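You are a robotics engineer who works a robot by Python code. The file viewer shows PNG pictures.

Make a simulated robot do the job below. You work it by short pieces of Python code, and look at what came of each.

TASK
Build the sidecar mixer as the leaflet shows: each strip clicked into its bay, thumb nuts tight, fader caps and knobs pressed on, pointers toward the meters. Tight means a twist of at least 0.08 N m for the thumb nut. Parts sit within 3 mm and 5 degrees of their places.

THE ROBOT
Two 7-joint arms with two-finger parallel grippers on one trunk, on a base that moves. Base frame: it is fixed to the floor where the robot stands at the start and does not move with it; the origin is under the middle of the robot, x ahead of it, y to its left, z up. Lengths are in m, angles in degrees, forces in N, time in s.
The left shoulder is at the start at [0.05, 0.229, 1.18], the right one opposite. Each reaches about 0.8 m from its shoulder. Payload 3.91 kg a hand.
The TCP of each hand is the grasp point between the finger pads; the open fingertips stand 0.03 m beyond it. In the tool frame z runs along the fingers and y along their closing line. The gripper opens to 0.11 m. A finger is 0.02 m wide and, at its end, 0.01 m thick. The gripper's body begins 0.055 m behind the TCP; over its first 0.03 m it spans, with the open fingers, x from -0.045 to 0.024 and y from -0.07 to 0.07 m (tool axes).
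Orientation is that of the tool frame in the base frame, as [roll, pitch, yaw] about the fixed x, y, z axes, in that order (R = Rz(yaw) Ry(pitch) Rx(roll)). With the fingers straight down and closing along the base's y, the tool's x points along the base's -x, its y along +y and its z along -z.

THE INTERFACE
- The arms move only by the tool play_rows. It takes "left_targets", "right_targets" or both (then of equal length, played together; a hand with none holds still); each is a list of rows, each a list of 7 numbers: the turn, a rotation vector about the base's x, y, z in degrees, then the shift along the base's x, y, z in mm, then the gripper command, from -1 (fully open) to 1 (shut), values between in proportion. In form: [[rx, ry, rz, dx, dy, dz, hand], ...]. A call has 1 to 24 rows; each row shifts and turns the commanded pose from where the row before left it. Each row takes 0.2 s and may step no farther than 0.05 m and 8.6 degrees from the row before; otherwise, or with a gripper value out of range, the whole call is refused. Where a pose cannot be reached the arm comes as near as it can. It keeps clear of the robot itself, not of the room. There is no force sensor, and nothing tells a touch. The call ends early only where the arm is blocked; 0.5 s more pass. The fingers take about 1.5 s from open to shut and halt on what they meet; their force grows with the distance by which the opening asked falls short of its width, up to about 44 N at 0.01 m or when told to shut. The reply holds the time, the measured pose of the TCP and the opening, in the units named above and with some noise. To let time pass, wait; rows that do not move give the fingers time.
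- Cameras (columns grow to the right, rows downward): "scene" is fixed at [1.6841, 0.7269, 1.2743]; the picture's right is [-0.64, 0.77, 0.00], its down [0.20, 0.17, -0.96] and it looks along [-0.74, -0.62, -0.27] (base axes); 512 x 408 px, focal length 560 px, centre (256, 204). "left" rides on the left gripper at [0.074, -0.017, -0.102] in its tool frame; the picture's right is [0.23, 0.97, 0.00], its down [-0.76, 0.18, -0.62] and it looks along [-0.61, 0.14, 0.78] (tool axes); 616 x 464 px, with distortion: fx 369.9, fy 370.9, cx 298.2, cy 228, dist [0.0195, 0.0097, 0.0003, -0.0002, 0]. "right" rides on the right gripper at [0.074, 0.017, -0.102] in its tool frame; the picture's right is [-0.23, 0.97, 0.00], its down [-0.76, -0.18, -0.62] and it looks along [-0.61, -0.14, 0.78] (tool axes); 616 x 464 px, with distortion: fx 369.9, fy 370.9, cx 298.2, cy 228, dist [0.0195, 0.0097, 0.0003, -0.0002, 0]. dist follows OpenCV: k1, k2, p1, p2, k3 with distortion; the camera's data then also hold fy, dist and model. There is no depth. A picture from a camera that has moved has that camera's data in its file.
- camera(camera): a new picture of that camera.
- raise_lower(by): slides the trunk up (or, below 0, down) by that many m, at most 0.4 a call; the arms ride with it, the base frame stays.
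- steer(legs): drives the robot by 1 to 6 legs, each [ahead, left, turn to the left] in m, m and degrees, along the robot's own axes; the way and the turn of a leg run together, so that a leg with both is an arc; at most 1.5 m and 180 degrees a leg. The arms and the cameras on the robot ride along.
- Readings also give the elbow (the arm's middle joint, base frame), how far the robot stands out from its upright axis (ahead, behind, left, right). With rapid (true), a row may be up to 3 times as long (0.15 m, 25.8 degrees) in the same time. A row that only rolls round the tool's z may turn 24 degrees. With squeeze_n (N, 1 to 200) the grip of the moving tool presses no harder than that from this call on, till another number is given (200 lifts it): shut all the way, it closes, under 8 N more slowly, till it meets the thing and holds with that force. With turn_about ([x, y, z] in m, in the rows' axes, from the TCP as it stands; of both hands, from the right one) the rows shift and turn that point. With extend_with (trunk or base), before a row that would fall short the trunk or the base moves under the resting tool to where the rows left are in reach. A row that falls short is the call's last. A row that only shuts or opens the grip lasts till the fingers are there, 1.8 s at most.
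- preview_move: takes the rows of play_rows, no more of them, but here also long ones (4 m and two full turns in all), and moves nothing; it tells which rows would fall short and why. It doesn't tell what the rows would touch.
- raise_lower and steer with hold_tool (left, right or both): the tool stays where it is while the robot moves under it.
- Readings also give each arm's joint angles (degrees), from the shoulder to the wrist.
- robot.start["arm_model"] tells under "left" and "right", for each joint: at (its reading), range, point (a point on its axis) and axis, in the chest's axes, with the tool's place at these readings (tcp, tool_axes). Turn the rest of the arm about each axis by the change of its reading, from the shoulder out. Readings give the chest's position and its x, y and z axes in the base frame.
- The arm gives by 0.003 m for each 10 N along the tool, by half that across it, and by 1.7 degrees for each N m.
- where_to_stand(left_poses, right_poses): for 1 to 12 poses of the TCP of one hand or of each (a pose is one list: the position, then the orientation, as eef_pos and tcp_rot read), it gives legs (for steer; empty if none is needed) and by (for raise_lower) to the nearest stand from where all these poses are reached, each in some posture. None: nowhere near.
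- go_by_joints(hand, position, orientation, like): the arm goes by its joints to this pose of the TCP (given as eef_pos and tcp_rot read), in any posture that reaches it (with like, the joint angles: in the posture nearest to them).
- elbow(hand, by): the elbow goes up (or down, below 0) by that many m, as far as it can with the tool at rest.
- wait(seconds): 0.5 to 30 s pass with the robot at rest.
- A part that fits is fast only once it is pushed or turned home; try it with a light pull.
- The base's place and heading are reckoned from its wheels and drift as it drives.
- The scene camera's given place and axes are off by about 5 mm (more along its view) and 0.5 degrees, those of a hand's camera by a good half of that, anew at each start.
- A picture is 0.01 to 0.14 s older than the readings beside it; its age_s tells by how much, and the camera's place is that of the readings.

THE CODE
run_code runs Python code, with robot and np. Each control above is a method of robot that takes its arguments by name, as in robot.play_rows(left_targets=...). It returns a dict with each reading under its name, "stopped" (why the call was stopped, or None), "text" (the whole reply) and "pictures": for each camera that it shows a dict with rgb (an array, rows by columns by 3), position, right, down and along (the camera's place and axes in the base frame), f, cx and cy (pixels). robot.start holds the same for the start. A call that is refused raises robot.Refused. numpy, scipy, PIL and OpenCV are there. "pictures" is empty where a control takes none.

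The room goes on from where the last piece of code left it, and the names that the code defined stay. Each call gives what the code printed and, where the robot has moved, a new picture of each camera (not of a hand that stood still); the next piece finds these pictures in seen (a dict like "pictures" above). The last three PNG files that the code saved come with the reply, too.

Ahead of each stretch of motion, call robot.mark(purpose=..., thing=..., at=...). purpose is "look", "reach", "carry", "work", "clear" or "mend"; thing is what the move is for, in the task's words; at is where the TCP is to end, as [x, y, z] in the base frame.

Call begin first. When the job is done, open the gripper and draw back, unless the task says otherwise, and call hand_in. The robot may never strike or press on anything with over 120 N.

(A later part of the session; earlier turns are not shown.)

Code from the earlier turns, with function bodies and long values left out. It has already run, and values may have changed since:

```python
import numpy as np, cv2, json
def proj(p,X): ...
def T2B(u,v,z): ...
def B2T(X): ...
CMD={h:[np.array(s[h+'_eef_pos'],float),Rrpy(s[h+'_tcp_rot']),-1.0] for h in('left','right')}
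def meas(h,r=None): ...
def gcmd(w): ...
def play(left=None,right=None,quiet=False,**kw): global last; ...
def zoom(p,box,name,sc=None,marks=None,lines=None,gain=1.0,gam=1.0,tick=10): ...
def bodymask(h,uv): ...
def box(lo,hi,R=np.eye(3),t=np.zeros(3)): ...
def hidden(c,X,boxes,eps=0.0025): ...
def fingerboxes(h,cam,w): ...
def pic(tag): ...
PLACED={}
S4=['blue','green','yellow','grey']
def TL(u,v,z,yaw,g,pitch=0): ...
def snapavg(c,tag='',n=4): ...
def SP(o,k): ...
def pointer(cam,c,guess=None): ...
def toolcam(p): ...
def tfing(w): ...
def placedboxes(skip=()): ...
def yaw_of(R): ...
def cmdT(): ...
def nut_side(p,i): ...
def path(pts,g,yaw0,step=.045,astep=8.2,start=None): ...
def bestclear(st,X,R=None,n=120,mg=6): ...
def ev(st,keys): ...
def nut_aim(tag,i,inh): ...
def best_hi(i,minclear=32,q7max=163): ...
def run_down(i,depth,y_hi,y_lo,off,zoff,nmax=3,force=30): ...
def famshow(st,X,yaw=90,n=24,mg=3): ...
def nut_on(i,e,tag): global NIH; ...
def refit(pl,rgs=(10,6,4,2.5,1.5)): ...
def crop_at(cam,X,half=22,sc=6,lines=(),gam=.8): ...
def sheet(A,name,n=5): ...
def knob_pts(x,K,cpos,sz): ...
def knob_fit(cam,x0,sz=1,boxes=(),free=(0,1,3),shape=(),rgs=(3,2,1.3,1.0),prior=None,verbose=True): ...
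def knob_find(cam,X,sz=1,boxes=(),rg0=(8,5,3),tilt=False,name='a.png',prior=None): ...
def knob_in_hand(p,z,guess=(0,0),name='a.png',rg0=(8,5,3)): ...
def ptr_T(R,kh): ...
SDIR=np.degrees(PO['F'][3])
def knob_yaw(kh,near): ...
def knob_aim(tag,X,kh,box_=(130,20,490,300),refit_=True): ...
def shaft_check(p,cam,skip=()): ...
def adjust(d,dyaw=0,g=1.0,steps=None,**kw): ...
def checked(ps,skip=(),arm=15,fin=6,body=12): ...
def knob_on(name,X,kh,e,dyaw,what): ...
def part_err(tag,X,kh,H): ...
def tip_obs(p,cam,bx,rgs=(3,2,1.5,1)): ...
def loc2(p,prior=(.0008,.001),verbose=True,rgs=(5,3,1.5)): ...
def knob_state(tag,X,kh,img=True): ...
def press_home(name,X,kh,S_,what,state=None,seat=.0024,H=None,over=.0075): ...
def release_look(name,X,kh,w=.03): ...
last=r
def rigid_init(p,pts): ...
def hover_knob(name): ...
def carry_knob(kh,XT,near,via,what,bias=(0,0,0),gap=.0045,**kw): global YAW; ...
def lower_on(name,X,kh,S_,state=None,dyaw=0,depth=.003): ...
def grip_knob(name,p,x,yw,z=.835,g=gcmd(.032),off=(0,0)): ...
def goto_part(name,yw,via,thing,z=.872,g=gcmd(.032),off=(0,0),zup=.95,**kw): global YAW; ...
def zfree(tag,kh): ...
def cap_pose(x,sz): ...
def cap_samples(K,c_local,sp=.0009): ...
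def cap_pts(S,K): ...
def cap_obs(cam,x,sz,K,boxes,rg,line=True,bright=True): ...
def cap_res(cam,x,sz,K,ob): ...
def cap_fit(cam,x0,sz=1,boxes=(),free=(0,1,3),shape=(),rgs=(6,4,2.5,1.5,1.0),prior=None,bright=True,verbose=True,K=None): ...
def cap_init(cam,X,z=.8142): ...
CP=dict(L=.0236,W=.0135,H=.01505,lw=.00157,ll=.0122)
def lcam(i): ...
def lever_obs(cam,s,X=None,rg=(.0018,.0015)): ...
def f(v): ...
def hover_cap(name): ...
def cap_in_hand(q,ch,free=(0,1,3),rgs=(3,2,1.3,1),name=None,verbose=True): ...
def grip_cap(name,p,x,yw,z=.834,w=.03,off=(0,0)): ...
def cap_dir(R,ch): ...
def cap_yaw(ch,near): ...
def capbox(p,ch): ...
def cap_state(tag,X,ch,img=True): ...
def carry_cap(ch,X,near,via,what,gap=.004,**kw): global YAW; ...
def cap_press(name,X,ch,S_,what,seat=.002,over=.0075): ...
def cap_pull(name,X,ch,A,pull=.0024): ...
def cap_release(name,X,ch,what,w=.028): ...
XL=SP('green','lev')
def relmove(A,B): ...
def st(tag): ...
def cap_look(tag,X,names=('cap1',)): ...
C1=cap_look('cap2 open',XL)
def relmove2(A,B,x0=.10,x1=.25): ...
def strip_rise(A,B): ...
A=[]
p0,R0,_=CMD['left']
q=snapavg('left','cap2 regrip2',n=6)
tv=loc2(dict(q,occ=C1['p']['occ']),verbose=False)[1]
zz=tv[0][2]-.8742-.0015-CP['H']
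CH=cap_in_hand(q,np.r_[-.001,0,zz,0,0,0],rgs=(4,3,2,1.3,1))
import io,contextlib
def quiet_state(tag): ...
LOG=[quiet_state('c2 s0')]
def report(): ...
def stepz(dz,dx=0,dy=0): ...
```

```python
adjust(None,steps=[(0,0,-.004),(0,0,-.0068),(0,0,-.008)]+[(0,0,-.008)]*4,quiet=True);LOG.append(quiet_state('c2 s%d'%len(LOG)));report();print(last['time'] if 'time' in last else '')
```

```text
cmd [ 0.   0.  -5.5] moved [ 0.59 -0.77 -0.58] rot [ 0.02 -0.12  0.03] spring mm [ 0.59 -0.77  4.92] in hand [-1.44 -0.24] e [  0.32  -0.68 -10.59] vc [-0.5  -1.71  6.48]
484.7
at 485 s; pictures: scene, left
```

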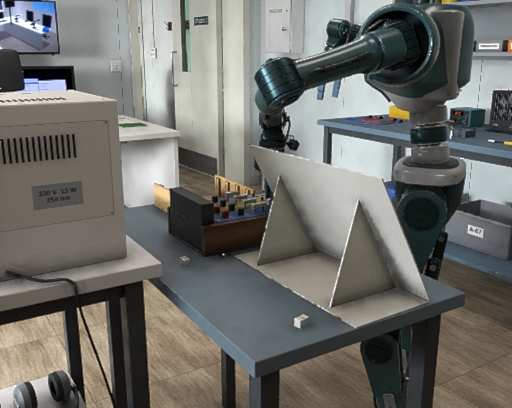

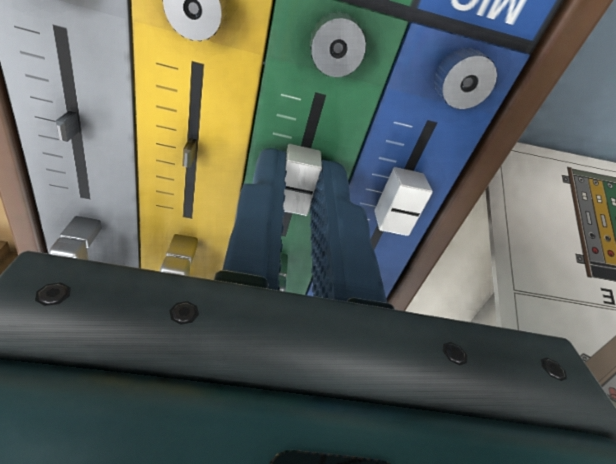

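```python
stepz(-.0012)
```

```text
cmd [ 0.   0.  -6.7] moved [ 0.58 -0.77 -0.58] rot [ 0.02 -0.13  0.02] spring mm [ 0.58 -0.77  6.12] in hand [-1.44 -0.25] e [  0.32  -0.69 -10.59] vc [-0.51 -1.71  7.68]
at 485 s; pictures: scene
```

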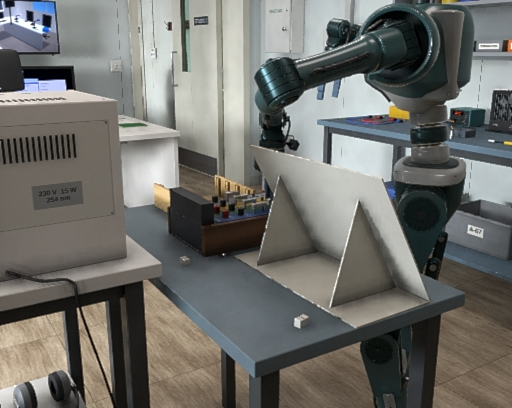

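```python
stepz(.0025);stepz(.002);stepz(.0016)
```

```text
cmd [ 0.   0.  -4.2] moved [ 0.58 -0.75 -0.5 ] rot [ 0.09 -0.05 -0.02] spring mm [ 0.58 -0.75  3.7 ] in hand [-1.44 -0.24] e [  0.29  -0.66 -10.55] vc [-0.45 -1.72  5.23]
cmd [ 0.   0.  -2.2] moved [ 0.68 -0.77 -0.44] rot [ 0.14  0.03 -0.02] spring mm [ 0.68 -0.77  1.76] in hand [-1.44 -0.23] e [  0.39  -0.65 -10.47] vc [-0.32 -1.74  3.31]
cmd [ 0.   0.  -0.6] moved [ 0.72 -0.72 -0.25] rot [ 0.14  0.09 -0.03] spring mm [ 0.72 -0.72  0.35] in hand [-1.44 -0.24] e [  0.41  -0.6  -10.28] vc [-0.24 -1.69  1.9 ]
at 486 s; pictures: scene
```

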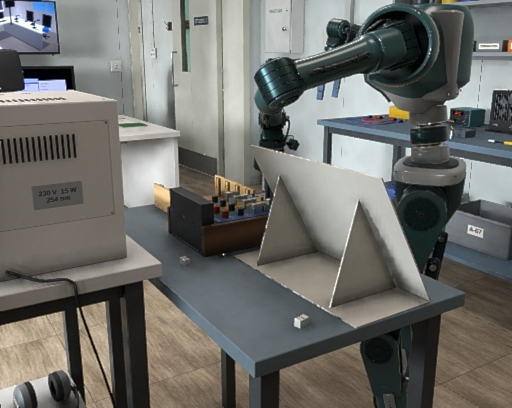

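```python
stepz(-.0003,-.0005,.0007)
```

```text
cmd [-0.5  0.7 -0.9] moved [ 0.74 -0.67 -0.13] rot [ 0.02  0.09 -0.02] spring mm [ 1.24 -1.37  0.77] in hand [-1.45 -0.23] e [  0.44  -0.54 -10.18] vc [ 0.26 -2.25  2.3 ]
at 487 s; pictures: scene
```

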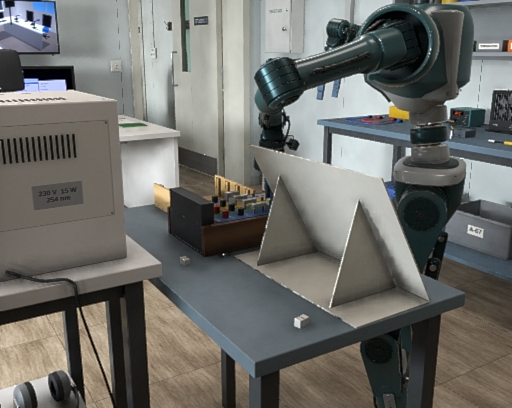

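```python
stepz(0,-.0005,.0007)
```

```text
cmd [-1.   1.4 -0.9] moved [ 0.62  0.12 -0.21] rot [-0.16 -0.01  0.02] spring mm [ 1.62 -1.28  0.69] in hand [-1.44 -0.25] e [  0.33   0.17 -10.17] vc [ 0.52 -2.16  2.31]
at 487 s; pictures: scene
```

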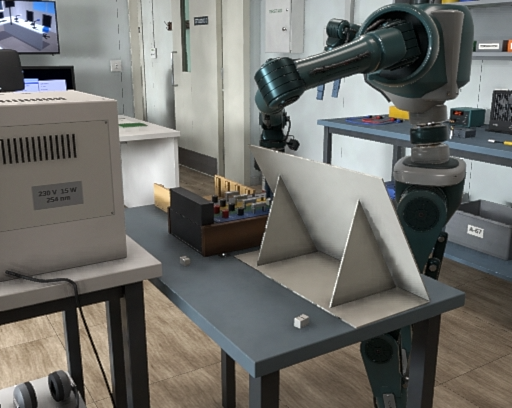

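```python
stepz(0,-.0004,-.0002)
```

```text
cmd [-1.4  1.2 -0.9] moved [ 0.6   0.09 -0.31] rot [-0.02 -0.05  0.03] spring mm [ 2.   -1.11  0.59] in hand [-1.44 -0.25] e [  0.31   0.16 -10.3 ] vc [ 0.89 -2.02  2.18]
at 488 s; pictures: scene
```

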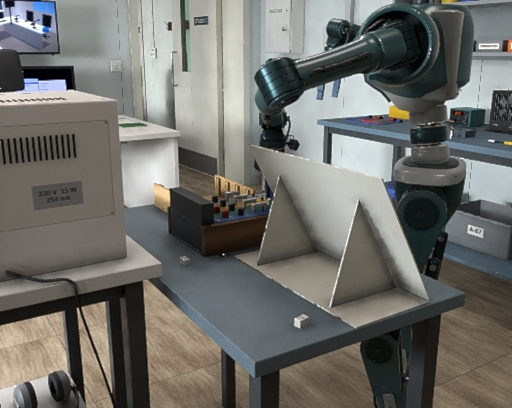

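```python
adjust(None,steps=[(-.00035,-.0001,0)]*2+[(-.00035,-.0001,z) for z in(-.002,-.002,-.0036,-.0036,-.005,-.005)],quiet=True);LOG.append(quiet_state('c2 s%d'%len(LOG)));report()
```

```text
cmd [-1.75  1.1  -5.9 ] moved [-0.1  -0.02 -0.58] rot [-0.1  -0.2   0.03] spring mm [ 1.65 -1.12  5.32] in hand [-1.44 -0.23] e [ -0.36   0.06 -10.63] vc [ 0.52 -1.96  6.84]
at 489 s; pictures: scene
```

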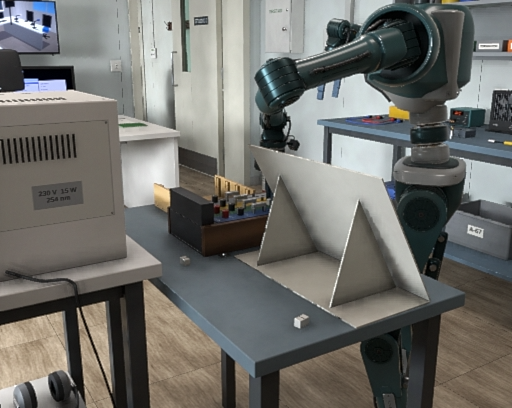

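```python
stepz(-.0016)
```

```text
cmd [-1.75  1.1  -7.5 ] moved [-0.11 -0.18 -0.68] rot [-0.19 -0.3   0.05] spring mm [ 1.64 -1.28  6.82] in hand [-1.44 -0.23] e [ -0.36  -0.11 -10.72] vc [ 0.46 -2.07  8.35]
at 490 s; pictures: scene
```

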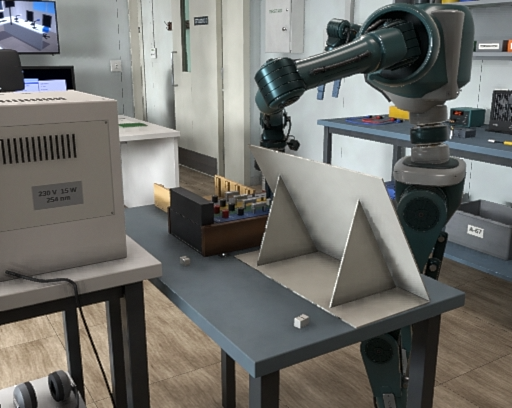

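```python
adjust(None,steps=[(.0003,-.0002,.0025),(.0006,-.0004,.0045),(.0008,-.0005,.0058)],quiet=True);LOG.append(quiet_state('c2 s%d'%len(LOG)));report()
adjust(None,steps=[(0,0,0)]*3+[(0,0,.002),(0,0,.004),(0,0,.0062)],quiet=True,squeeze_n=2);LOG.append(quiet_state('c2 s%d'%len(LOG)));report();print(last['left_opening'])
A=[zoom(s['cam'],(240,120,360,240),None,sc=5,tick=0) for s in LOG[-2:]];sheet(A,'a.png',2)
```

```text
cmd [-0.95  0.6  -1.7 ] moved [-0.09 -0.42 -0.43] rot [-0.02 -0.12  0.02] spring mm [ 0.86 -1.02  1.27] in hand [-1.45 -0.24] e [ -0.35  -0.31 -10.49] vc [-0.19 -1.87  2.79]
cmd [-0.95  0.6   4.5 ] moved [0.02 0.05 4.18] rot [0.17 0.27 0.02] spring mm [ 0.97 -0.55 -0.32] in hand [-1.45 -0.16] e [-0.29  0.24 -5.83] vc [ 0.04 -1.54  1.26]
0.0139
Traceback (most recent call last):
  File "code257", line 3, in <module>
    A=[zoom(s['cam'],(240,120,360,240),None,sc=5,tick=0) for s in LOG[-2:]];sheet(A,'a.png',2)
            ~^^^^^^^
KeyError: 'cam'
at 492 s; pictures: scene, left
```

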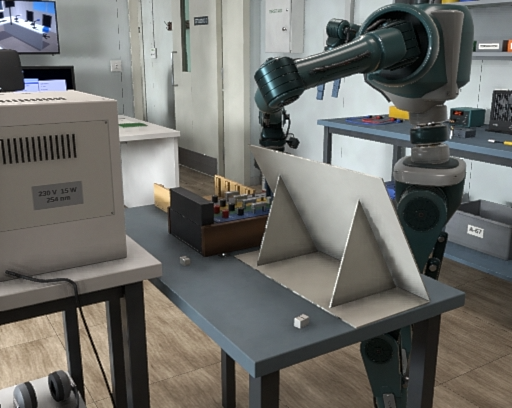

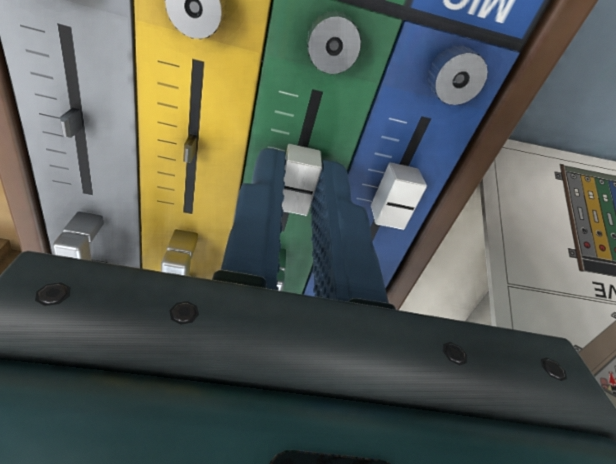

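```python
SL=[s for s in LOG if 'cam' in s];LOG=[]
tags=['red3 set','red2 set','red4 set','red1 set','bla1 hover','bla1 set','bla2 hover','bla2 on2','bla2 set','bla3 hover','bla3 on','bla3 set','bla4 hover','bla4 on','bla4 set']
OBS={}
for tag in tags:
    p=pic(tag);p=dict(p);pl=list(p.get('placed',[]));cam,tv=loc2(dict(p,placed=[]),verbose=False)
    names=[n for n in pl if n[:3] in('red','bla')]+([tag[:4]] if tag.endswith('set') else [])
    for n in set(names):
        X=PLACED[n];uv=proj(cam,[X,X-[0,0,.018]])
        if not((uv[:,0]>25).all() and (uv[:,0]<590).all() and (uv[:,1]>25).all() and bodymask('left',uv+[0,10]).all()): continue
        bb=fingerboxes('left',cam,p['w'])+placedboxes(skip=[n]+[k for k in PLACED if k not in names])+([] if tag.endswith('set') else p['occ'][:1])
        if hidden(cam['position'],np.array([X,X-[0,0,.009]]),bb,eps=.001).any(): continue
        try: x,K,u_=knob_fit(cam,[*X,np.radians(SDIR),0,0],1,bb,free=(0,1),rgs=(3,2,1.3),verbose=False,noptr=True)
        except Exception: continue
        if len(u_)>50: OBS.setdefault(n,[]).append((tag,cam['position'],x[:3],pointer(cam,x[:3])[1]-SDIR))
for n in sorted(OBS):
    X=PLACED[n];Am=[];b=[]
    for tag,o,Y,a in OBS[n]:
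        s=(Y-o)[:2]/(o[2]-Y[2]);Am+=[[1,0,s[0]],[0,1,s[1]]];b+=list((Y-X)[:2])
    v,*_=np.linalg.lstsq(np.array(Am),np.array(b),rcond=None);print(n,len(OBS[n]),'xyz',(v*1000).round(2),'rms %.2f'%(np.std(np.array(Am)@v-b)*1000),'ptr',np.round([o[3] for o in OBS[n]],1))
for tag,s,k in [('g3 on','yellow','gain'),('g3 p1','yellow','gain'),('g3 p2','yellow','gain'),('g3 p3','yellow','gain')]+[(n+t,S4[int(n[-1])-1],'gain' if n[0]=='r' else 'tone') for n in['red4','red2','red1','bla1','bla2','bla3','bla4'] for t in(' pressed',' pulled')]+[('red4 on','grey','gain')]:
    p=pic(tag);cam,tv=loc2(p,verbose=False);z=tv[0][2]-.8742-.0024-.018 if ('pressed' in tag or 'pulled' in tag or tag in('g3 p2','g3 p3')) else None
    key=tag.split()[0];ZI=globals().setdefault('ZI',{})
    if key not in ZI: ZI[key]=loc2(pic(key+' pulled' if key!='g3' else 'g3 pull'),verbose=False)[1][0][2]-.8742-.0204
    x,K,uv=knob_fit(toolcam(p),np.array([-.001,0,ZI[key],0,0,0]),-1,tfing(p['w']),free=(0,1),rgs=(7,4,2.5,1.5),verbose=False,noptr=True)
    b=tv[0]+tv[1]@np.array([x[0],x[1],x[2]+.018]);x[3]=np.radians(pointer(toolcam(p),x[:3])[1]);print(tag,'e',((b-SP(s,k))[:2]*1000).round(2),'ptr %.1f'%((ptr_T(tv[1],x)-SDIR+180)%360-180),'yaw %.0f'%yaw_of(tv[1]),'tilt %.2f'%np.degrees(np.arccos(-tv[1][2,2])),'inhand',(x[:3]*1000).round(1))
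```

```text
bla1 6 xyz [ 0.33  0.05 -0.32] rms 0.06 ptr [-0.1  1.3  1.1  0.6  0.6 -1.3]
bla2 7 xyz [0.14 0.05 0.04] rms 0.04 ptr [-0.3  0.9 -0.   1.2  2.8 -2.   1.1]
bla3 2 xyz [ 0.22  0.11 -0.04] rms 0.01 ptr [-0.4  0.8]
bla4 1 xyz [0.19 0.17 0.13] rms 0.00 ptr [0.8]
red1 11 xyz [ 0.15  0.15 -0.09] rms 0.11 ptr [ 2.6  1.   1.   0.7  0.9 -0.2  0.1  1.   2.1  2.8  0.8]
red2 9 xyz [ 0.11 -0.02  0.03] rms 0.08 ptr [-0.5 -0.6 -0.4  0.2  0.4  0.7 -1.6  0.2 -2. ]
red3 6 xyz [0.13 0.05 0.02] rms 0.06 ptr [-0.4  0.4 -0.4  0.2  0.6  0.4]
red4 5 xyz [ 0.07 -0.02  0.22] rms 0.09 ptr [-1.3 -0.3 -0.7 -0.6  0.6]
g3 on e [0.27 0.24] ptr -1.3 yaw -23 tilt 0.54 inhand [-1.8  0.  17.6]
g3 p1 e [-0.11  0.68] ptr -1.1 yaw -22 tilt 0.71 inhand [-1.6  0.2 17.6]
g3 p2 e [-0.07  0.19] ptr -1.1 yaw -22 tilt 0.81 inhand [-1.5  0.1 17.6]
g3 p3 e [-0.01  0.18] ptr -1.0 yaw -22 tilt 0.81 inhand [-1.4  0.1 17.6]
red4 pressed e [-0.39  0.64] ptr -2.5 yaw -149 tilt 0.19 inhand [-1.4 -1.1 18. ]
red4 pulled e [-0.47  0.62] ptr -2.2 yaw -149 tilt 0.30 inhand [-1.5 -1.1 18. ]
red2 pressed e [0.15 0.03] ptr -0.5 yaw 169 tilt 0.17 inhand [ 0.5  0.  18.7]
red2 pulled e [-0.   -0.08] ptr -0.5 yaw 169 tilt 0.02 inhand [ 0.5  0.  18.7]
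red1 pressed e [ 0.03 -0.1 ] ptr -0.2 yaw 46 tilt 0.36 inhand [ 1.1 -0.1 17.3]
red1 pulled e [0.04 0.14] ptr 0.3 yaw 46 tilt 0.39 inhand [ 1.1 -0.2 17.3]
bla1 pressed e [-0.4   0.26] ptr -0.6 yaw 90 tilt 0.31 inhand [-0.9 -0.1 18.4]
bla1 pulled e [-0.14  0.18] ptr -0.5 yaw 90 tilt 0.21 inhand [-0.9 -0.1 18.4]
bla2 pressed e [-0.07 -0.1 ] ptr -0.0 yaw 171 tilt 0.34 inhand [-3.2 -0.2 20.6]
bla2 pulled e [-0.12  0.17] ptr 0.4 yaw 171 tilt 0.41 inhand [-3.2 -0.2 20.6]
bla3 pressed e [ 0.26 -0.21] ptr -0.4 yaw -15 tilt 0.35 inhand [-3.4 -0.1 17. ]
bla3 pulled e [0.23 0.06] ptr -0.5 yaw -15 tilt 0.11 inhand [-3.4 -0.1 17. ]
bla4 pressed e [ 0.56 -0.01] ptr -0.5 yaw -5 tilt 0.34 inhand [-1.7 -0.1 17. ]
bla4 pulled e [0.4  0.17] ptr -0.3 yaw -5 tilt 0.47 inhand [-1.7 -0.1 17. ]
red4 on e [-0.36  0.32] ptr -2.6 yaw -150 tilt 0.20 inhand [-1.3 -1.  18. ]
at 492 s; pictures: none, as the robot has not moved
```

```python
REF=SL[0];ST=[]
def stp(steps,**kw):
    adjust(None,steps=steps,quiet=True,**kw);b=quiet_state('c2 t%d'%len(ST));ST.append(b);m,r,_,_=relmove(REF,b);dc=(b['p']['cmdT'][0]-REF['p']['cmdT'][0])*1000
    print('cmd',dc.round(2),'off the caught pose',(m-[.26,-.08,-.30]).round(2),'load %.0f N'%((m-dc)[2]/.3),'spring',(m-dc)[:2].round(2),'rot',r,'in hand',(b['x'][:2]*1000).round(2));return m-[.26,-.08,-.30]
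z0=(cmdT()[0]-REF['p']['cmdT'][0])[2]
m=stp([(0,0,0),(.0002,-.0001,-z0+.001),(.0002,-.0001,-z0-.0015),(.0002,-.0001,-z0-.0035)],squeeze_n=40)
```

```text
cmd [-0.75  0.5  -3.5 ] off the caught pose [ 0.18 -0.63 -0.17] load 10 N spring [ 1.19 -1.21] rot [ 0.23  0.18 -0.02] in hand [-1.46 -0.22]
at 493 s; pictures: scene, left
```

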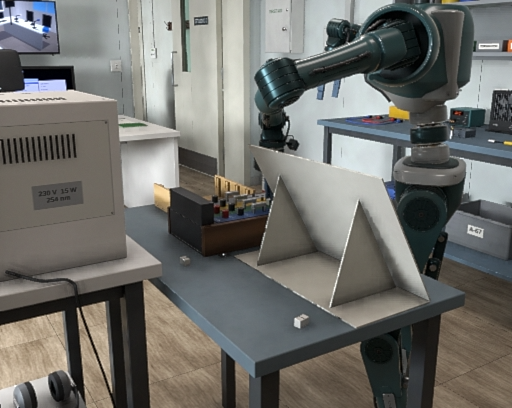

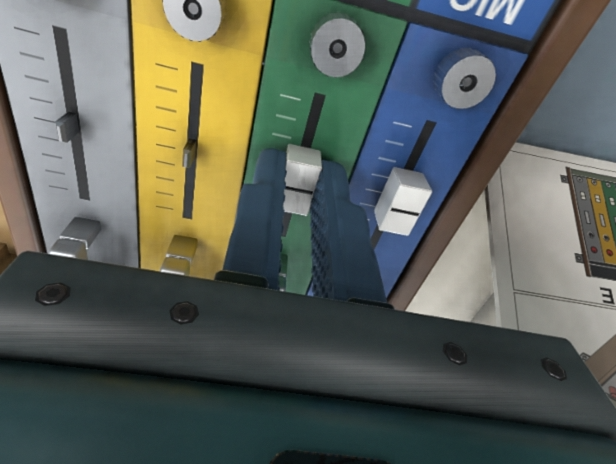

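```python
m=stp([(-.0001,.0005,-.001),(-.00015,.0008,-.0018)])
```

```text
cmd [-0.9  1.3 -5.3] off the caught pose [ 0.28 -0.64 -0.29] load 16 N spring [ 1.44 -2.02] rot [ 0.08  0.13 -0.04] in hand [-1.46 -0.22]
at 494 s; pictures: scene
```

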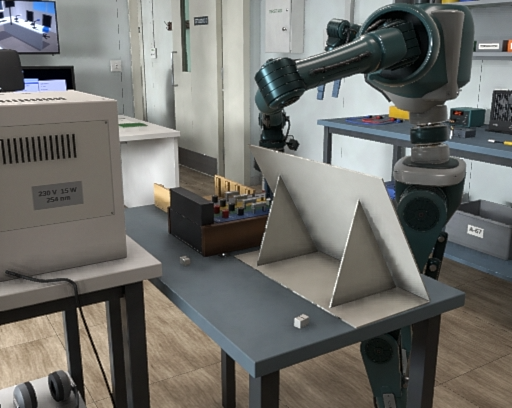

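```python
for it in range(4):
    d=np.where(np.abs(m[:2])>.1,-np.sign(m[:2])*np.minimum(np.abs(m[:2])+.05,.45),0)/1000
    m=stp([(d[0],d[1],0)])
    if m[2]>-.1 or np.linalg.norm(m[:2])<.15: break
```

```text
cmd [-1.23  1.75 -5.3 ] off the caught pose [ 0.31 -0.61 -0.28] load 16 N spring [ 1.8  -2.44] rot [ 0.03  0.1  -0.03] in hand [-1.47 -0.24]
cmd [-1.59  2.2  -5.3 ] off the caught pose [ 0.26 -0.56 -0.3 ] load 16 N spring [ 2.11 -2.84] rot [-0.02  0.04 -0.01] in hand [-1.46 -0.25]
cmd [-1.9   2.65 -5.3 ] off the caught pose [ 0.07 -0.45 -0.27] load 16 N spring [ 2.23 -3.18] rot [-0.17  0.    0.03] in hand [-1.46 -0.25]
cmd [-1.9  3.1 -5.3] off the caught pose [-0.07 -0.16 -0.28] load 16 N spring [ 2.09 -3.34] rot [-0.27  0.06 -0.01] in hand [-1.46 -0.23]
at 495 s; pictures: scene
```

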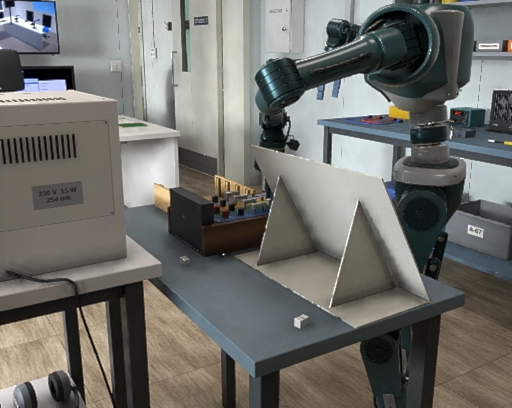

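```python
m=stp([(0,.00015,0),(.001,-.0015,0),(.0013,-.002,.0008),(.0013,-.002,.0008)])
m=stp([(0,0,-.0016)])
```

```text
cmd [-0.6  1.1 -4.5] off the caught pose [-0.12  0.01 -0.28] load 13 N spring [ 0.74 -1.17] rot [-0.01  0.16 -0.01] in hand [-1.46 -0.23]
cmd [-0.6  1.1 -6.1] off the caught pose [-0.02 -0.16 -0.36] load 18 N spring [ 0.84 -1.34] rot [-0.04  0.17 -0.02] in hand [-1.46 -0.25]
at 496 s; pictures: scene
```

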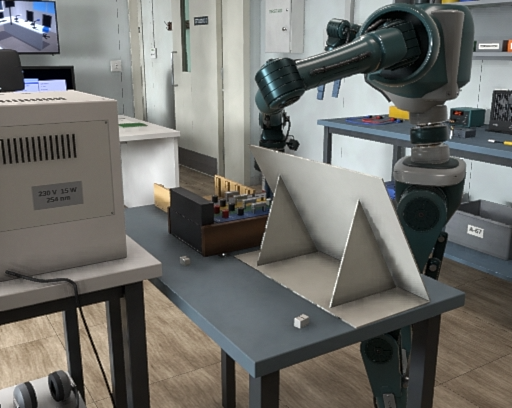

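```python
m=stp([(0,.0001,.002),(0,.0001,.0034)]+[(0,.0001,.0034)]*5)
```

```text
cmd [-0.6  1.2 -2.7] off the caught pose [ 0.17 -0.58 -0.09] load 8 N spring [ 1.03 -1.86] rot [0.17 0.15 0.  ] in hand [-1.46 -0.24]
at 498 s; pictures: scene
```

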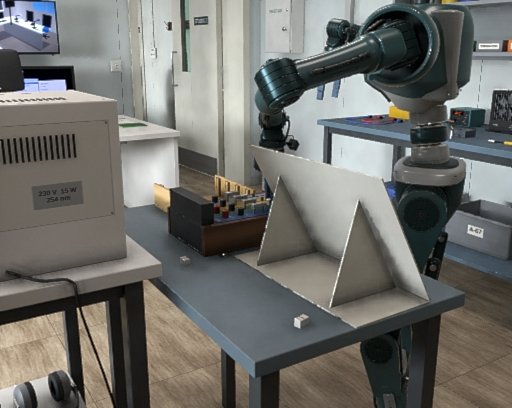

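```python
m=stp([(-.0002,.0005,0),(-.0003,.0009,0)])
if m[1]<-.2: m=stp([(0,min(-m[1]/1000,.0004),0)])
```

```text
cmd [-0.9  2.1 -2.7] off the caught pose [ 0.19 -0.44 -0.15] load 8 N spring [ 1.35 -2.62] rot [-0.08  0.16 -0.02] in hand [-1.46 -0.23]
cmd [-0.9  2.5 -2.7] off the caught pose [ 0.28 -0.15 -0.16] load 7 N spring [ 1.44 -2.73] rot [-0.14  0.21 -0.03] in hand [-1.46 -0.24]
at 499 s; pictures: scene
```

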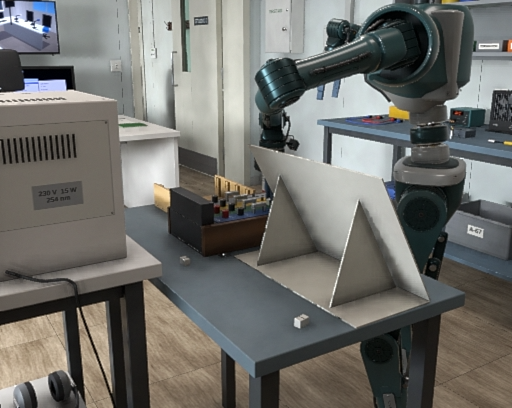

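```python
m=stp([(-.0004,-.0001,0),(-.0007,-.0002,0)])
if m[0]>.15: m=stp([(-.00035,0,0)])
```

```text
cmd [-1.6  2.3 -2.7] off the caught pose [ 0.34  0.14 -0.16] load 7 N spring [ 2.2  -2.24] rot [-0.09  0.16  0.  ] in hand [-1.46 -0.25]
cmd [-1.95  2.3  -2.7 ] off the caught pose [ 0.32  0.16 -0.17] load 7 N spring [ 2.53 -2.22] rot [-0.05  0.13  0.02] in hand [-1.46 -0.23]
at 500 s; pictures: scene
```

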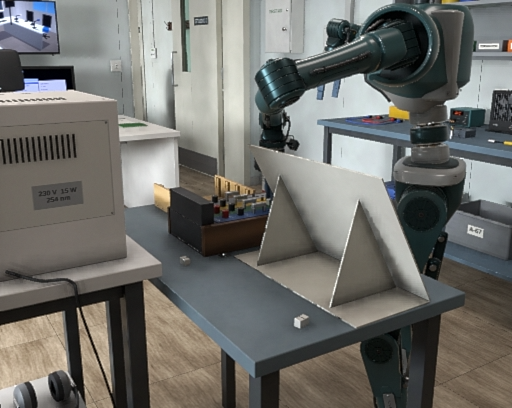

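```python
robot.mark(purpose='mend',thing='fader cap of the green strip: press it on with the fingertips',at=list(T2B(XL[0],XL[1],.8742+.0465)))
adjust(None,steps=[(.001,-.0012,.002)],quiet=True)
p0,R0,_=CMD['left'];play(left=[(p0,R0,gcmd(.02))],quiet=True)
adjust(None,g=gcmd(.02),steps=[(0,0,.007),(0,0,.0135)],quiet=True)
D0=cap_look('cap2 before tip',XL)
```

```text
tcp 50.56 [ 0.55 -0.79  1.52 -0.13 -0.11  0.22]
this z fixed [-0.12  0.26  0.  ] z free [ 0.05  0.31 -0.33] ang 0.4 all free [-0.09  0.31 -0.09] [-1.2 -0.1]
cap1 z fixed [-0.27 -0.48  0.  ] z free [-0.07 -0.31 -0.4 ] ang 0.2 all free [-0.74 -1.02  0.8 ] [ 1.5 -0.7]
at 501 s; pictures: scene, left, b.png
```

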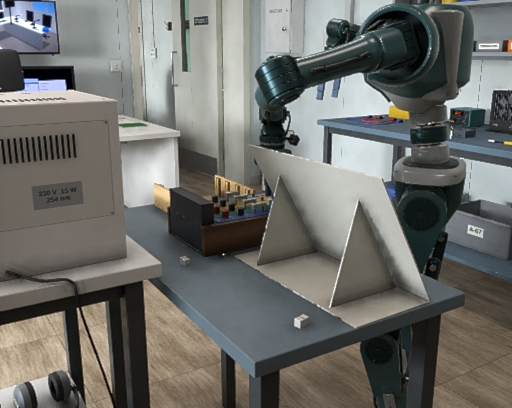

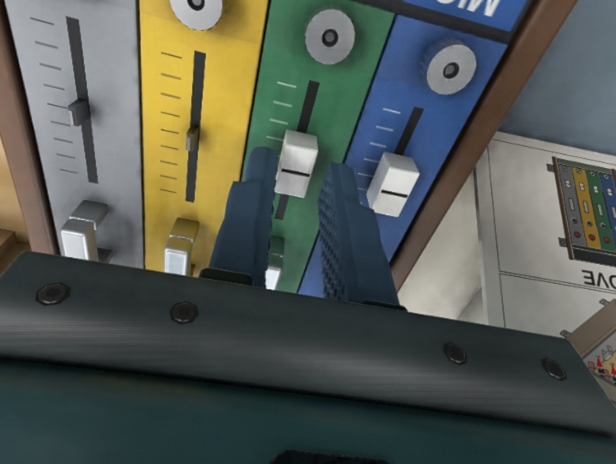

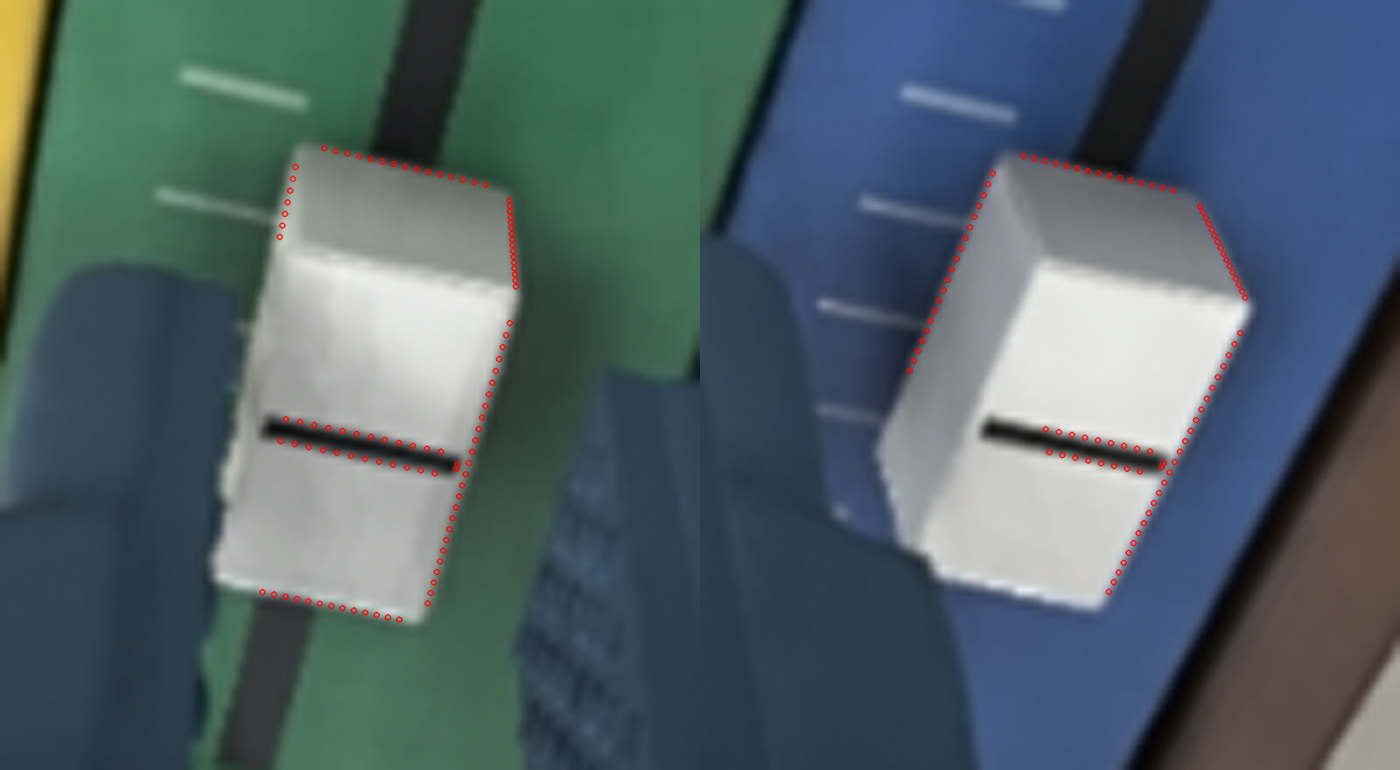

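```python
def tip_state(tag,X,ref):
    p=snapavg('left',tag,n=6);top=np.r_[X[:2],.8742+.0012+CP['H']];p['occ']=placedboxes()+[box(top+[-.013,-.008,-.02],top+[.013,.008,.002])]
    cam,tv=loc2(p,verbose=False);b=dict(p=p,cam=cam,tv=tv);m,r,_,_=relmove(ref,b);dc=(p['cmdT'][0]-ref['p']['cmdT'][0])*1000
    x,K,uv=cap_fit(cam,np.r_[top,np.radians(SDIR),0,0],1,fingerboxes('left',cam,max(p['w'],0)),free=(1,2),rgs=(3,2,1.3,1),bright=False,verbose=False)
    print(tag,'cmd',dc.round(2),'hand moved',m,'spring',(m-dc).round(2),'tcp %.2f'%((tv[0][2]-.8742)*1000),'cap y,z',((x[:3]-top)[1:]*1000).round(2),len(uv));b['uv']=uv;return b
p0,R0,_=CMD['left'];play(left=[(p0,R0,1.0)],squeeze_n=40,quiet=True)
TS=[]
for i,s in enumerate([[(.001,0,-.003),(.001,0,-.0055)],[(0,0,-.0015)],[(0,0,-.0015)],[(0,0,-.0015)],[(0,0,-.0015)]]):
    adjust(None,steps=s,quiet=True);TS.append(tip_state('tip%d'%i,XL,D0))
sheet([zoom(b['cam'],(250,110,350,210),None,sc=5,marks=b['uv'],tick=0) for b in (TS[0],TS[-1])],'a.png',2)
```

```text
tip0 cmd [ 1.   0.  -5.5] hand moved [-0.03 -0.14 -4.46] spring [-1.03 -0.14  1.04] tcp 46.09 cap y,z [0.26 0.09] 30
tip1 cmd [ 1.  0. -7.] hand moved [-0.01 -0.17 -4.47] spring [-1.01 -0.17  2.53] tcp 46.09 cap y,z [0.24 0.08] 30
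tip2 cmd [ 1.   0.  -8.5] hand moved [-0.05 -0.21 -4.5 ] spring [-1.05 -0.21  4.  ] tcp 46.05 cap y,z [0.28 0.07] 30
tip3 cmd [  1.   0. -10.] hand moved [-0.02 -0.24 -4.52] spring [-1.02 -0.24  5.48] tcp 46.05 cap y,z [0.27 0.1 ] 30
tip4 cmd [  1.    0.  -11.5] hand moved [-0.04 -0.29 -4.54] spring [-1.04 -0.29  6.96] tcp 46.04 cap y,z [0.27 0.06] 30
at 505 s; pictures: scene, left, a.png
```

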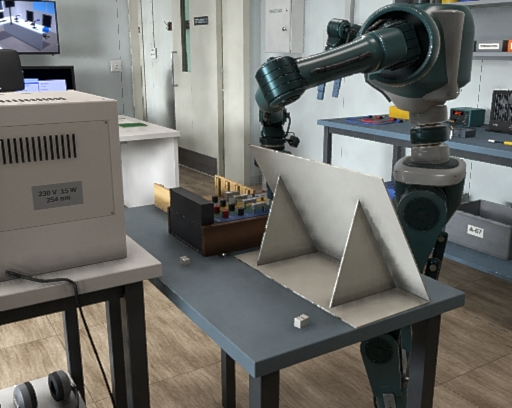

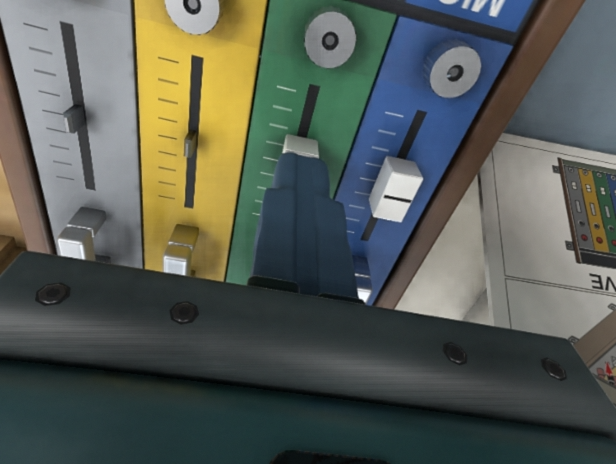

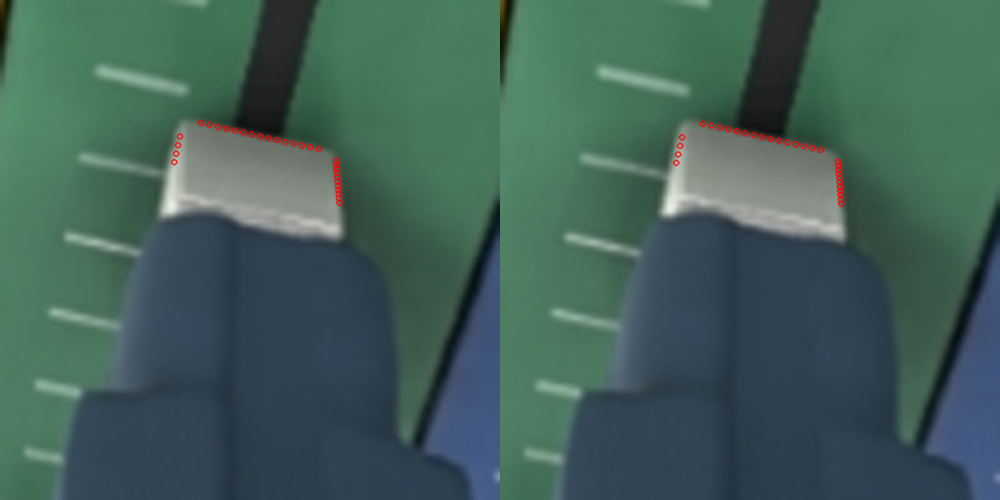

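```python
robot.mark(purpose='work',thing='try the fader cap of the green strip with a light pull',at=list(T2B(XL[0],XL[1],.8742+.042)))
adjust(None,steps=[(0,0,.005),(0,0,.0105)],quiet=True)
p0,R0,_=CMD['left'];play(left=[(p0,R0,gcmd(.019))],quiet=True)
adjust(None,g=gcmd(.019),steps=[(0,0,-.006),(0,0,-.0115)],quiet=True)
p0,R0,_=CMD['left'];play(left=[(p0,R0,1.0)],squeeze_n=2,quiet=True)
def cap_height(tag,X):
    p=snapavg('left',tag,n=6);top=np.r_[X[:2],.8742+.0012+CP['H']];p['occ']=placedboxes()+[box(top+[-.013,-.008,-.02],top+[.013,.008,.007])]
    cam,tv=loc2(p,verbose=False);bx=fingerboxes('left',cam,p['w']+.002);best=None
    for dz in (0,.002,.004):
        try: x,K,uv=cap_fit(cam,np.r_[top+[0,0,dz],np.radians(SDIR),0,0],1,tfingw(tv,p['w']),free=(0,1),rgs=(3,2,1.3),bright=False,verbose=False)
        except Exception: continue
        x,K,uv=cap_fit(cam,np.r_[top[0],x[1],top[2]+dz+(x[0]-top[0])/.6*np.sign(np.cos(np.radians(yaw_of(tv[1])))),x[3:]],1,tfingw(tv,p['w']),free=(1,2),rgs=(2,1.3,1),bright=False,verbose=False)
        if best is None or len(uv)>len(best[1]): best=(x,uv)
    x,uv=best;print(tag,'tcp %.2f'%((tv[0][2]-.8742)*1000),'w',p['w'],'cap y,z',((x[:3]-top)[1:]*1000).round(2),len(uv));return dict(p=p,cam=cam,tv=tv,uv=uv,x=x)
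def tfingw(tv,w): return [(lo,hi,tv[1],tv[0]) for lo,hi,_,_ in tfing(w)]
E0=cap_height('c2 light0',XL)
adjust(None,steps=[(0,0,.0025),(0,0,.005)],quiet=True)
E1=cap_height('c2 light1',XL)
sheet([zoom(b['cam'],(245,120,355,240),None,sc=5,marks=b['uv'],tick=0) for b in (E0,E1)],'a.png',2)
```

```text
c2 light0 tcp 37.56 w 0.0138 cap y,z [0.21 0.09] 99
c2 light1 tcp 41.77 w 0.0138 cap y,z [0.52 3.51] 99
at 509 s; pictures: scene, left, a.png
```

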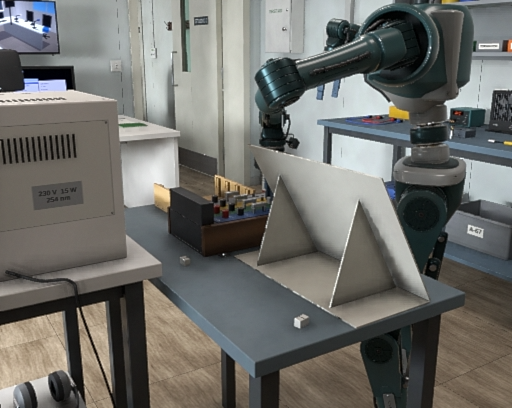

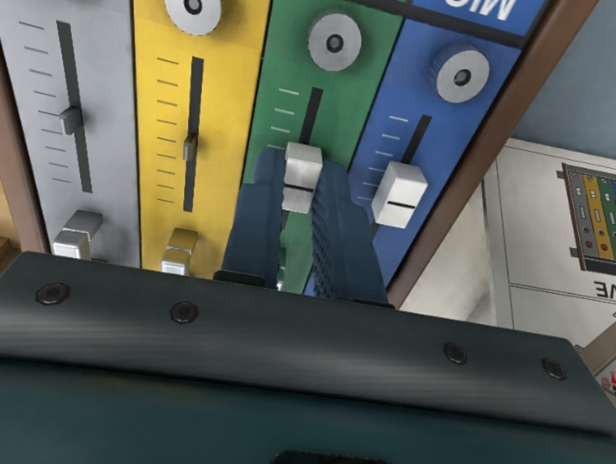

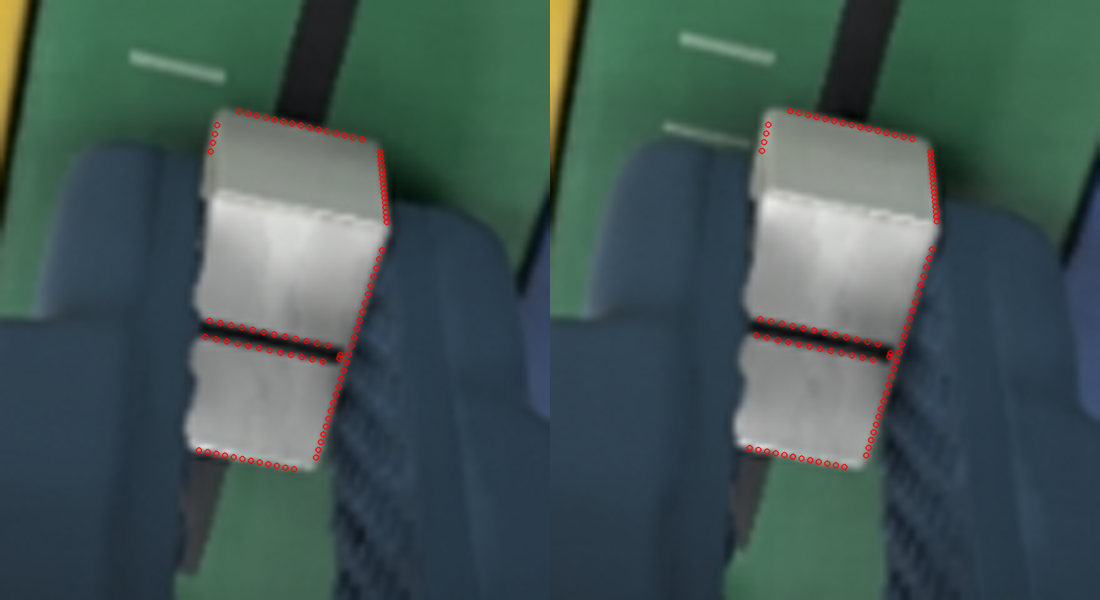

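```python
XL1=SP('blue','lev');t=cmdT()[0];print(t,XL,last['left_opening'])
robot.mark(purpose='mend',thing='try the fader cap of the blue strip with a light pull',at=list(T2B(XL1[0],XL1[1],.8742+.037)))
adjust(None,steps=[(0,0,-.004)],quiet=True)
p0,R0,_=CMD['left'];play(left=[(p0,R0,gcmd(.022))],quiet=True)
t=cmdT()[0];g=gcmd(.022);YAW=yaw_of(cmdT()[1])
ps=[TL(t[0],t[1],.8742+.052,YAW,g),TL(t[0],t[1]+.008,.8742+.058,YAW,g),TL(XL1[0],XL1[1]-.008,.8742+.058,YAW,g),TL(XL1[0],XL1[1]+.001,.8742+.052,YAW,g),TL(XL1[0],XL1[1]+.001,.8742+.049,YAW,g)]
checked(ps,skip=('cap1',));play(left=ps)
p=snapavg('left','c1 over',n=6);p['occ']=placedboxes();cam,tv=loc2(p,verbose=False);print((tv[0]-XL1)*1000)
```

```text
[ 0.1031 -0.5356  0.9157] [ 0.1039 -0.5381  0.8857] 0.0138
sim: arm 77 fingers (36, 'nut1') body (52, 'leaflet') joint margin 17 ok True end [69, 63, -102, 126, -118, 72, -56] [ 0.253 -0.25   1.217]
Traceback (most recent call last):
  File "code269", line 7, in <module>
    checked(ps,skip=('cap1',));play(left=ps)
                               ~~~~^^^^^^^^^
  File "code5", line 47, in play
    for h in d: report(h)
                ~~~~~~^^^
TypeError: report() takes 0 positional arguments but 1 was given
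at 511 s; pictures: scene, left
```

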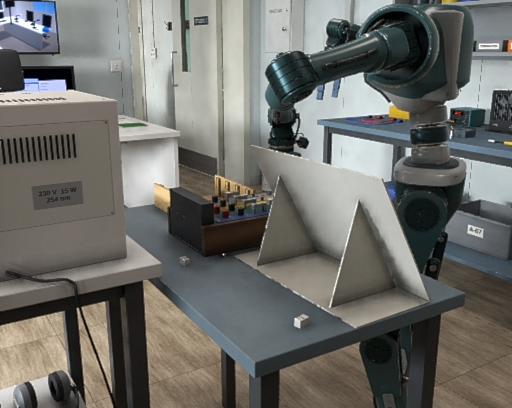

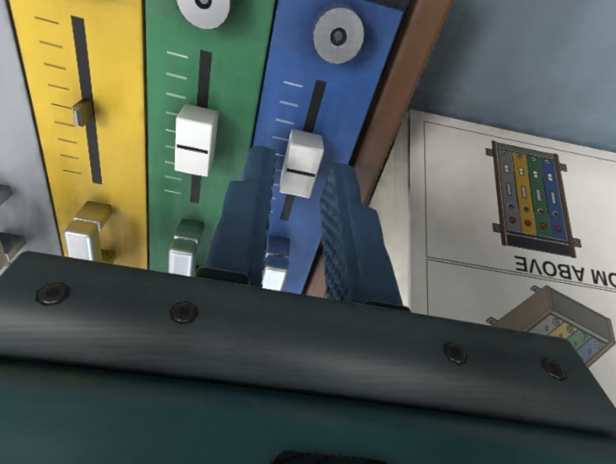

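```python
def report(h):
    pm,Rm=meas(h);print(h,'t',last.get('time'),'T',B2T(pm).round(4),'err mm',((pm-CMD[h][0])*1000).round(1),'open',last[h+'_opening'],'q',last[h+'_joint angles'],'elbowT',B2T(np.array(last[h+'_elbow'])).round(3),'stop',last['stopped'])
report('left')
p=snapavg('left','c1 over',n=6);p['occ']=placedboxes();cam,tv=loc2(p,verbose=False);print((tv[0]-XL1)*1000,cmdT()[0])
```

```text
left t 511.0 T [ 0.1052 -0.4931  0.9231] err mm [-0.3 -2.1 -0.1] open 0.0219 q [69.8, 62.1, -103.5, 126.0, -117.3, 71.3, -55.4] elbowT [ 0.252 -0.253  1.22 ] stop None
[ 0.0592 -0.8226 37.3024] [ 0.1048 -0.491   0.9232]
at 511 s; pictures: none, as the robot has not moved
```

```python
adjust(None,g=gcmd(.022),steps=[(0,.0004,-.007),(0,.0004,-.0125)],quiet=True)
p0,R0,_=CMD['left'];play(left=[(p0,R0,1.0)],squeeze_n=2,quiet=True)
PL1=PLACED.pop('cap1')
E0=cap_height('c1 light0',XL1)
adjust(None,steps=[(0,0,.0025),(0,0,.005)],quiet=True)
E1=cap_height('c1 light1',XL1)
sheet([zoom(b['cam'],(245,120,355,240),None,sc=5,marks=b['uv'],tick=0) for b in (E0,E1)],'a.png',2);PLACED['cap1']=PL1
```

```text
c1 light0 tcp 35.22 w 0.0139 cap y,z [-0.4  -0.12] 101
c1 light1 tcp 41.49 w 0.0137 cap y,z [0.08 5.87] 101
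at 514 s; pictures: scene, left, a.png
```

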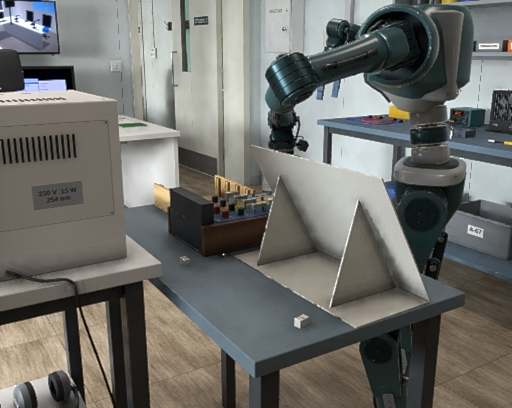

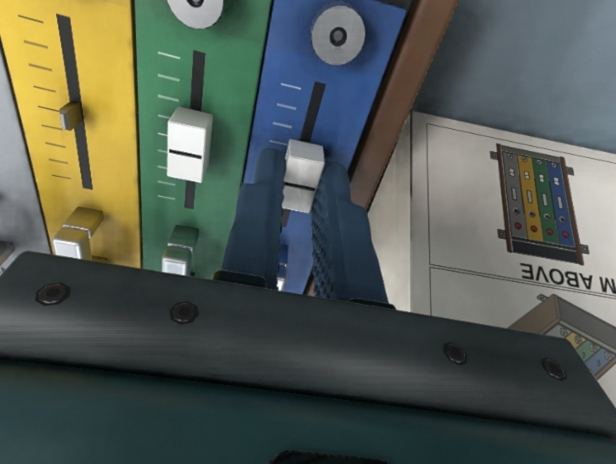

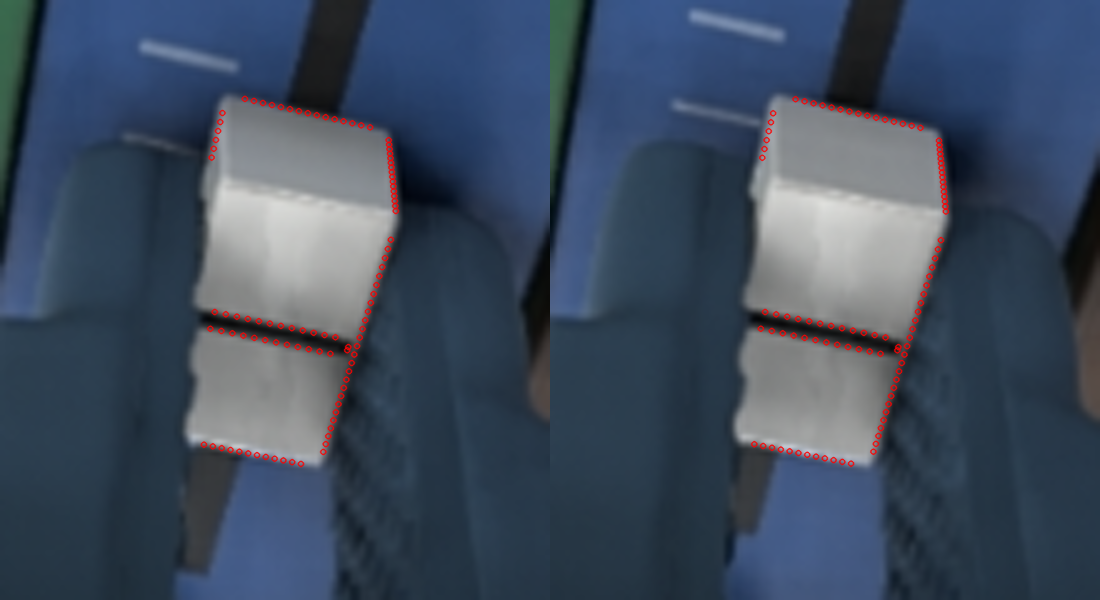

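```python
robot.mark(purpose='mend',thing='fader cap of the blue strip: press it on with the fingertips',at=list(T2B(XL1[0],XL1[1],.8742+.046)))
adjust(None,steps=[(0,0,-.0052)],quiet=True)
p0,R0,_=CMD['left'];play(left=[(p0,R0,gcmd(.019))],quiet=True)
adjust(None,g=gcmd(.019),steps=[(0,0,.007),(0,0,.0135)],quiet=True)
PL1=PLACED.pop('cap1');PLACED['cap2']=np.r_[XL[:2],PL1[2]]
D0=cap_look('cap1 before tip',XL1,names=('cap2',))
p0,R0,_=CMD['left'];play(left=[(p0,R0,1.0)],squeeze_n=40,quiet=True)
h=D0['tv'][0][2]-.8742-.0461;TS=[]
for i,s in enumerate([[(0,0,-h),(0,0,-h-.0015)]]+[[(0,0,-.003)]]*6):
    adjust(None,steps=s,quiet=True);TS.append(tip_state('tipb%d'%i,XL1,D0))
sheet([zoom(b['cam'],(250,110,350,210),None,sc=5,marks=b['uv'],tick=0) for b in (TS[0],TS[-1])],'a.png',2)
```

```text
tcp 50.77 [-0.64 -2.04  0.97 -0.19 -0.22  0.16]
this z fixed [-0.12 -0.09  0.  ] z free [-0.19 -0.11  0.13] ang 0.2 all free [-0.07 -0.01 -0.12] [-1.  -0.1]
cap2 z fixed [-0.28  0.43  0.  ] z free [-0.13  0.36 -0.29] ang 0.4 all free [ 0.03  0.27 -0.57] [0.3 0.2]
tipb0 cmd [ 0.    0.   -6.17] hand moved [ 0.5   0.64 -4.99] spring [0.5  0.64 1.18] tcp 45.88 cap y,z [-0.17  0.05] 35
tipb1 cmd [ 0.    0.   -9.17] hand moved [ 0.53  0.6  -5.08] spring [0.53 0.6  4.09] tcp 45.79 cap y,z [-0.2   0.04] 35
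tipb2 cmd [  0.     0.   -12.17] hand moved [ 0.49  0.56 -5.14] spring [0.49 0.56 7.03] tcp 45.80 cap y,z [-0.17  0.07] 35
tipb3 cmd [  0.     0.   -15.17] hand moved [ 0.49  0.51 -5.15] spring [ 0.49  0.51 10.02] tcp 45.82 cap y,z [-0.17  0.09] 35
tipb4 cmd [  0.     0.   -18.17] hand moved [ 0.47  0.47 -5.19] spring [ 0.47  0.47 12.98] tcp 45.66 cap y,z [-0.16 -0.06] 35
tipb5 cmd [  0.     0.   -21.17] hand moved [ 0.43  0.36 -5.23] spring [ 0.43  0.36 15.94] tcp 45.71 cap y,z [-0.19 -0.03] 34
tipb6 cmd [  0.     0.   -24.17] hand moved [ 0.45  0.25 -5.29] spring [ 0.45  0.25 18.88] tcp 45.48 cap y,z [-0.19 -0.04] 34
at 520 s; pictures: scene, left, b.png, a.png
```

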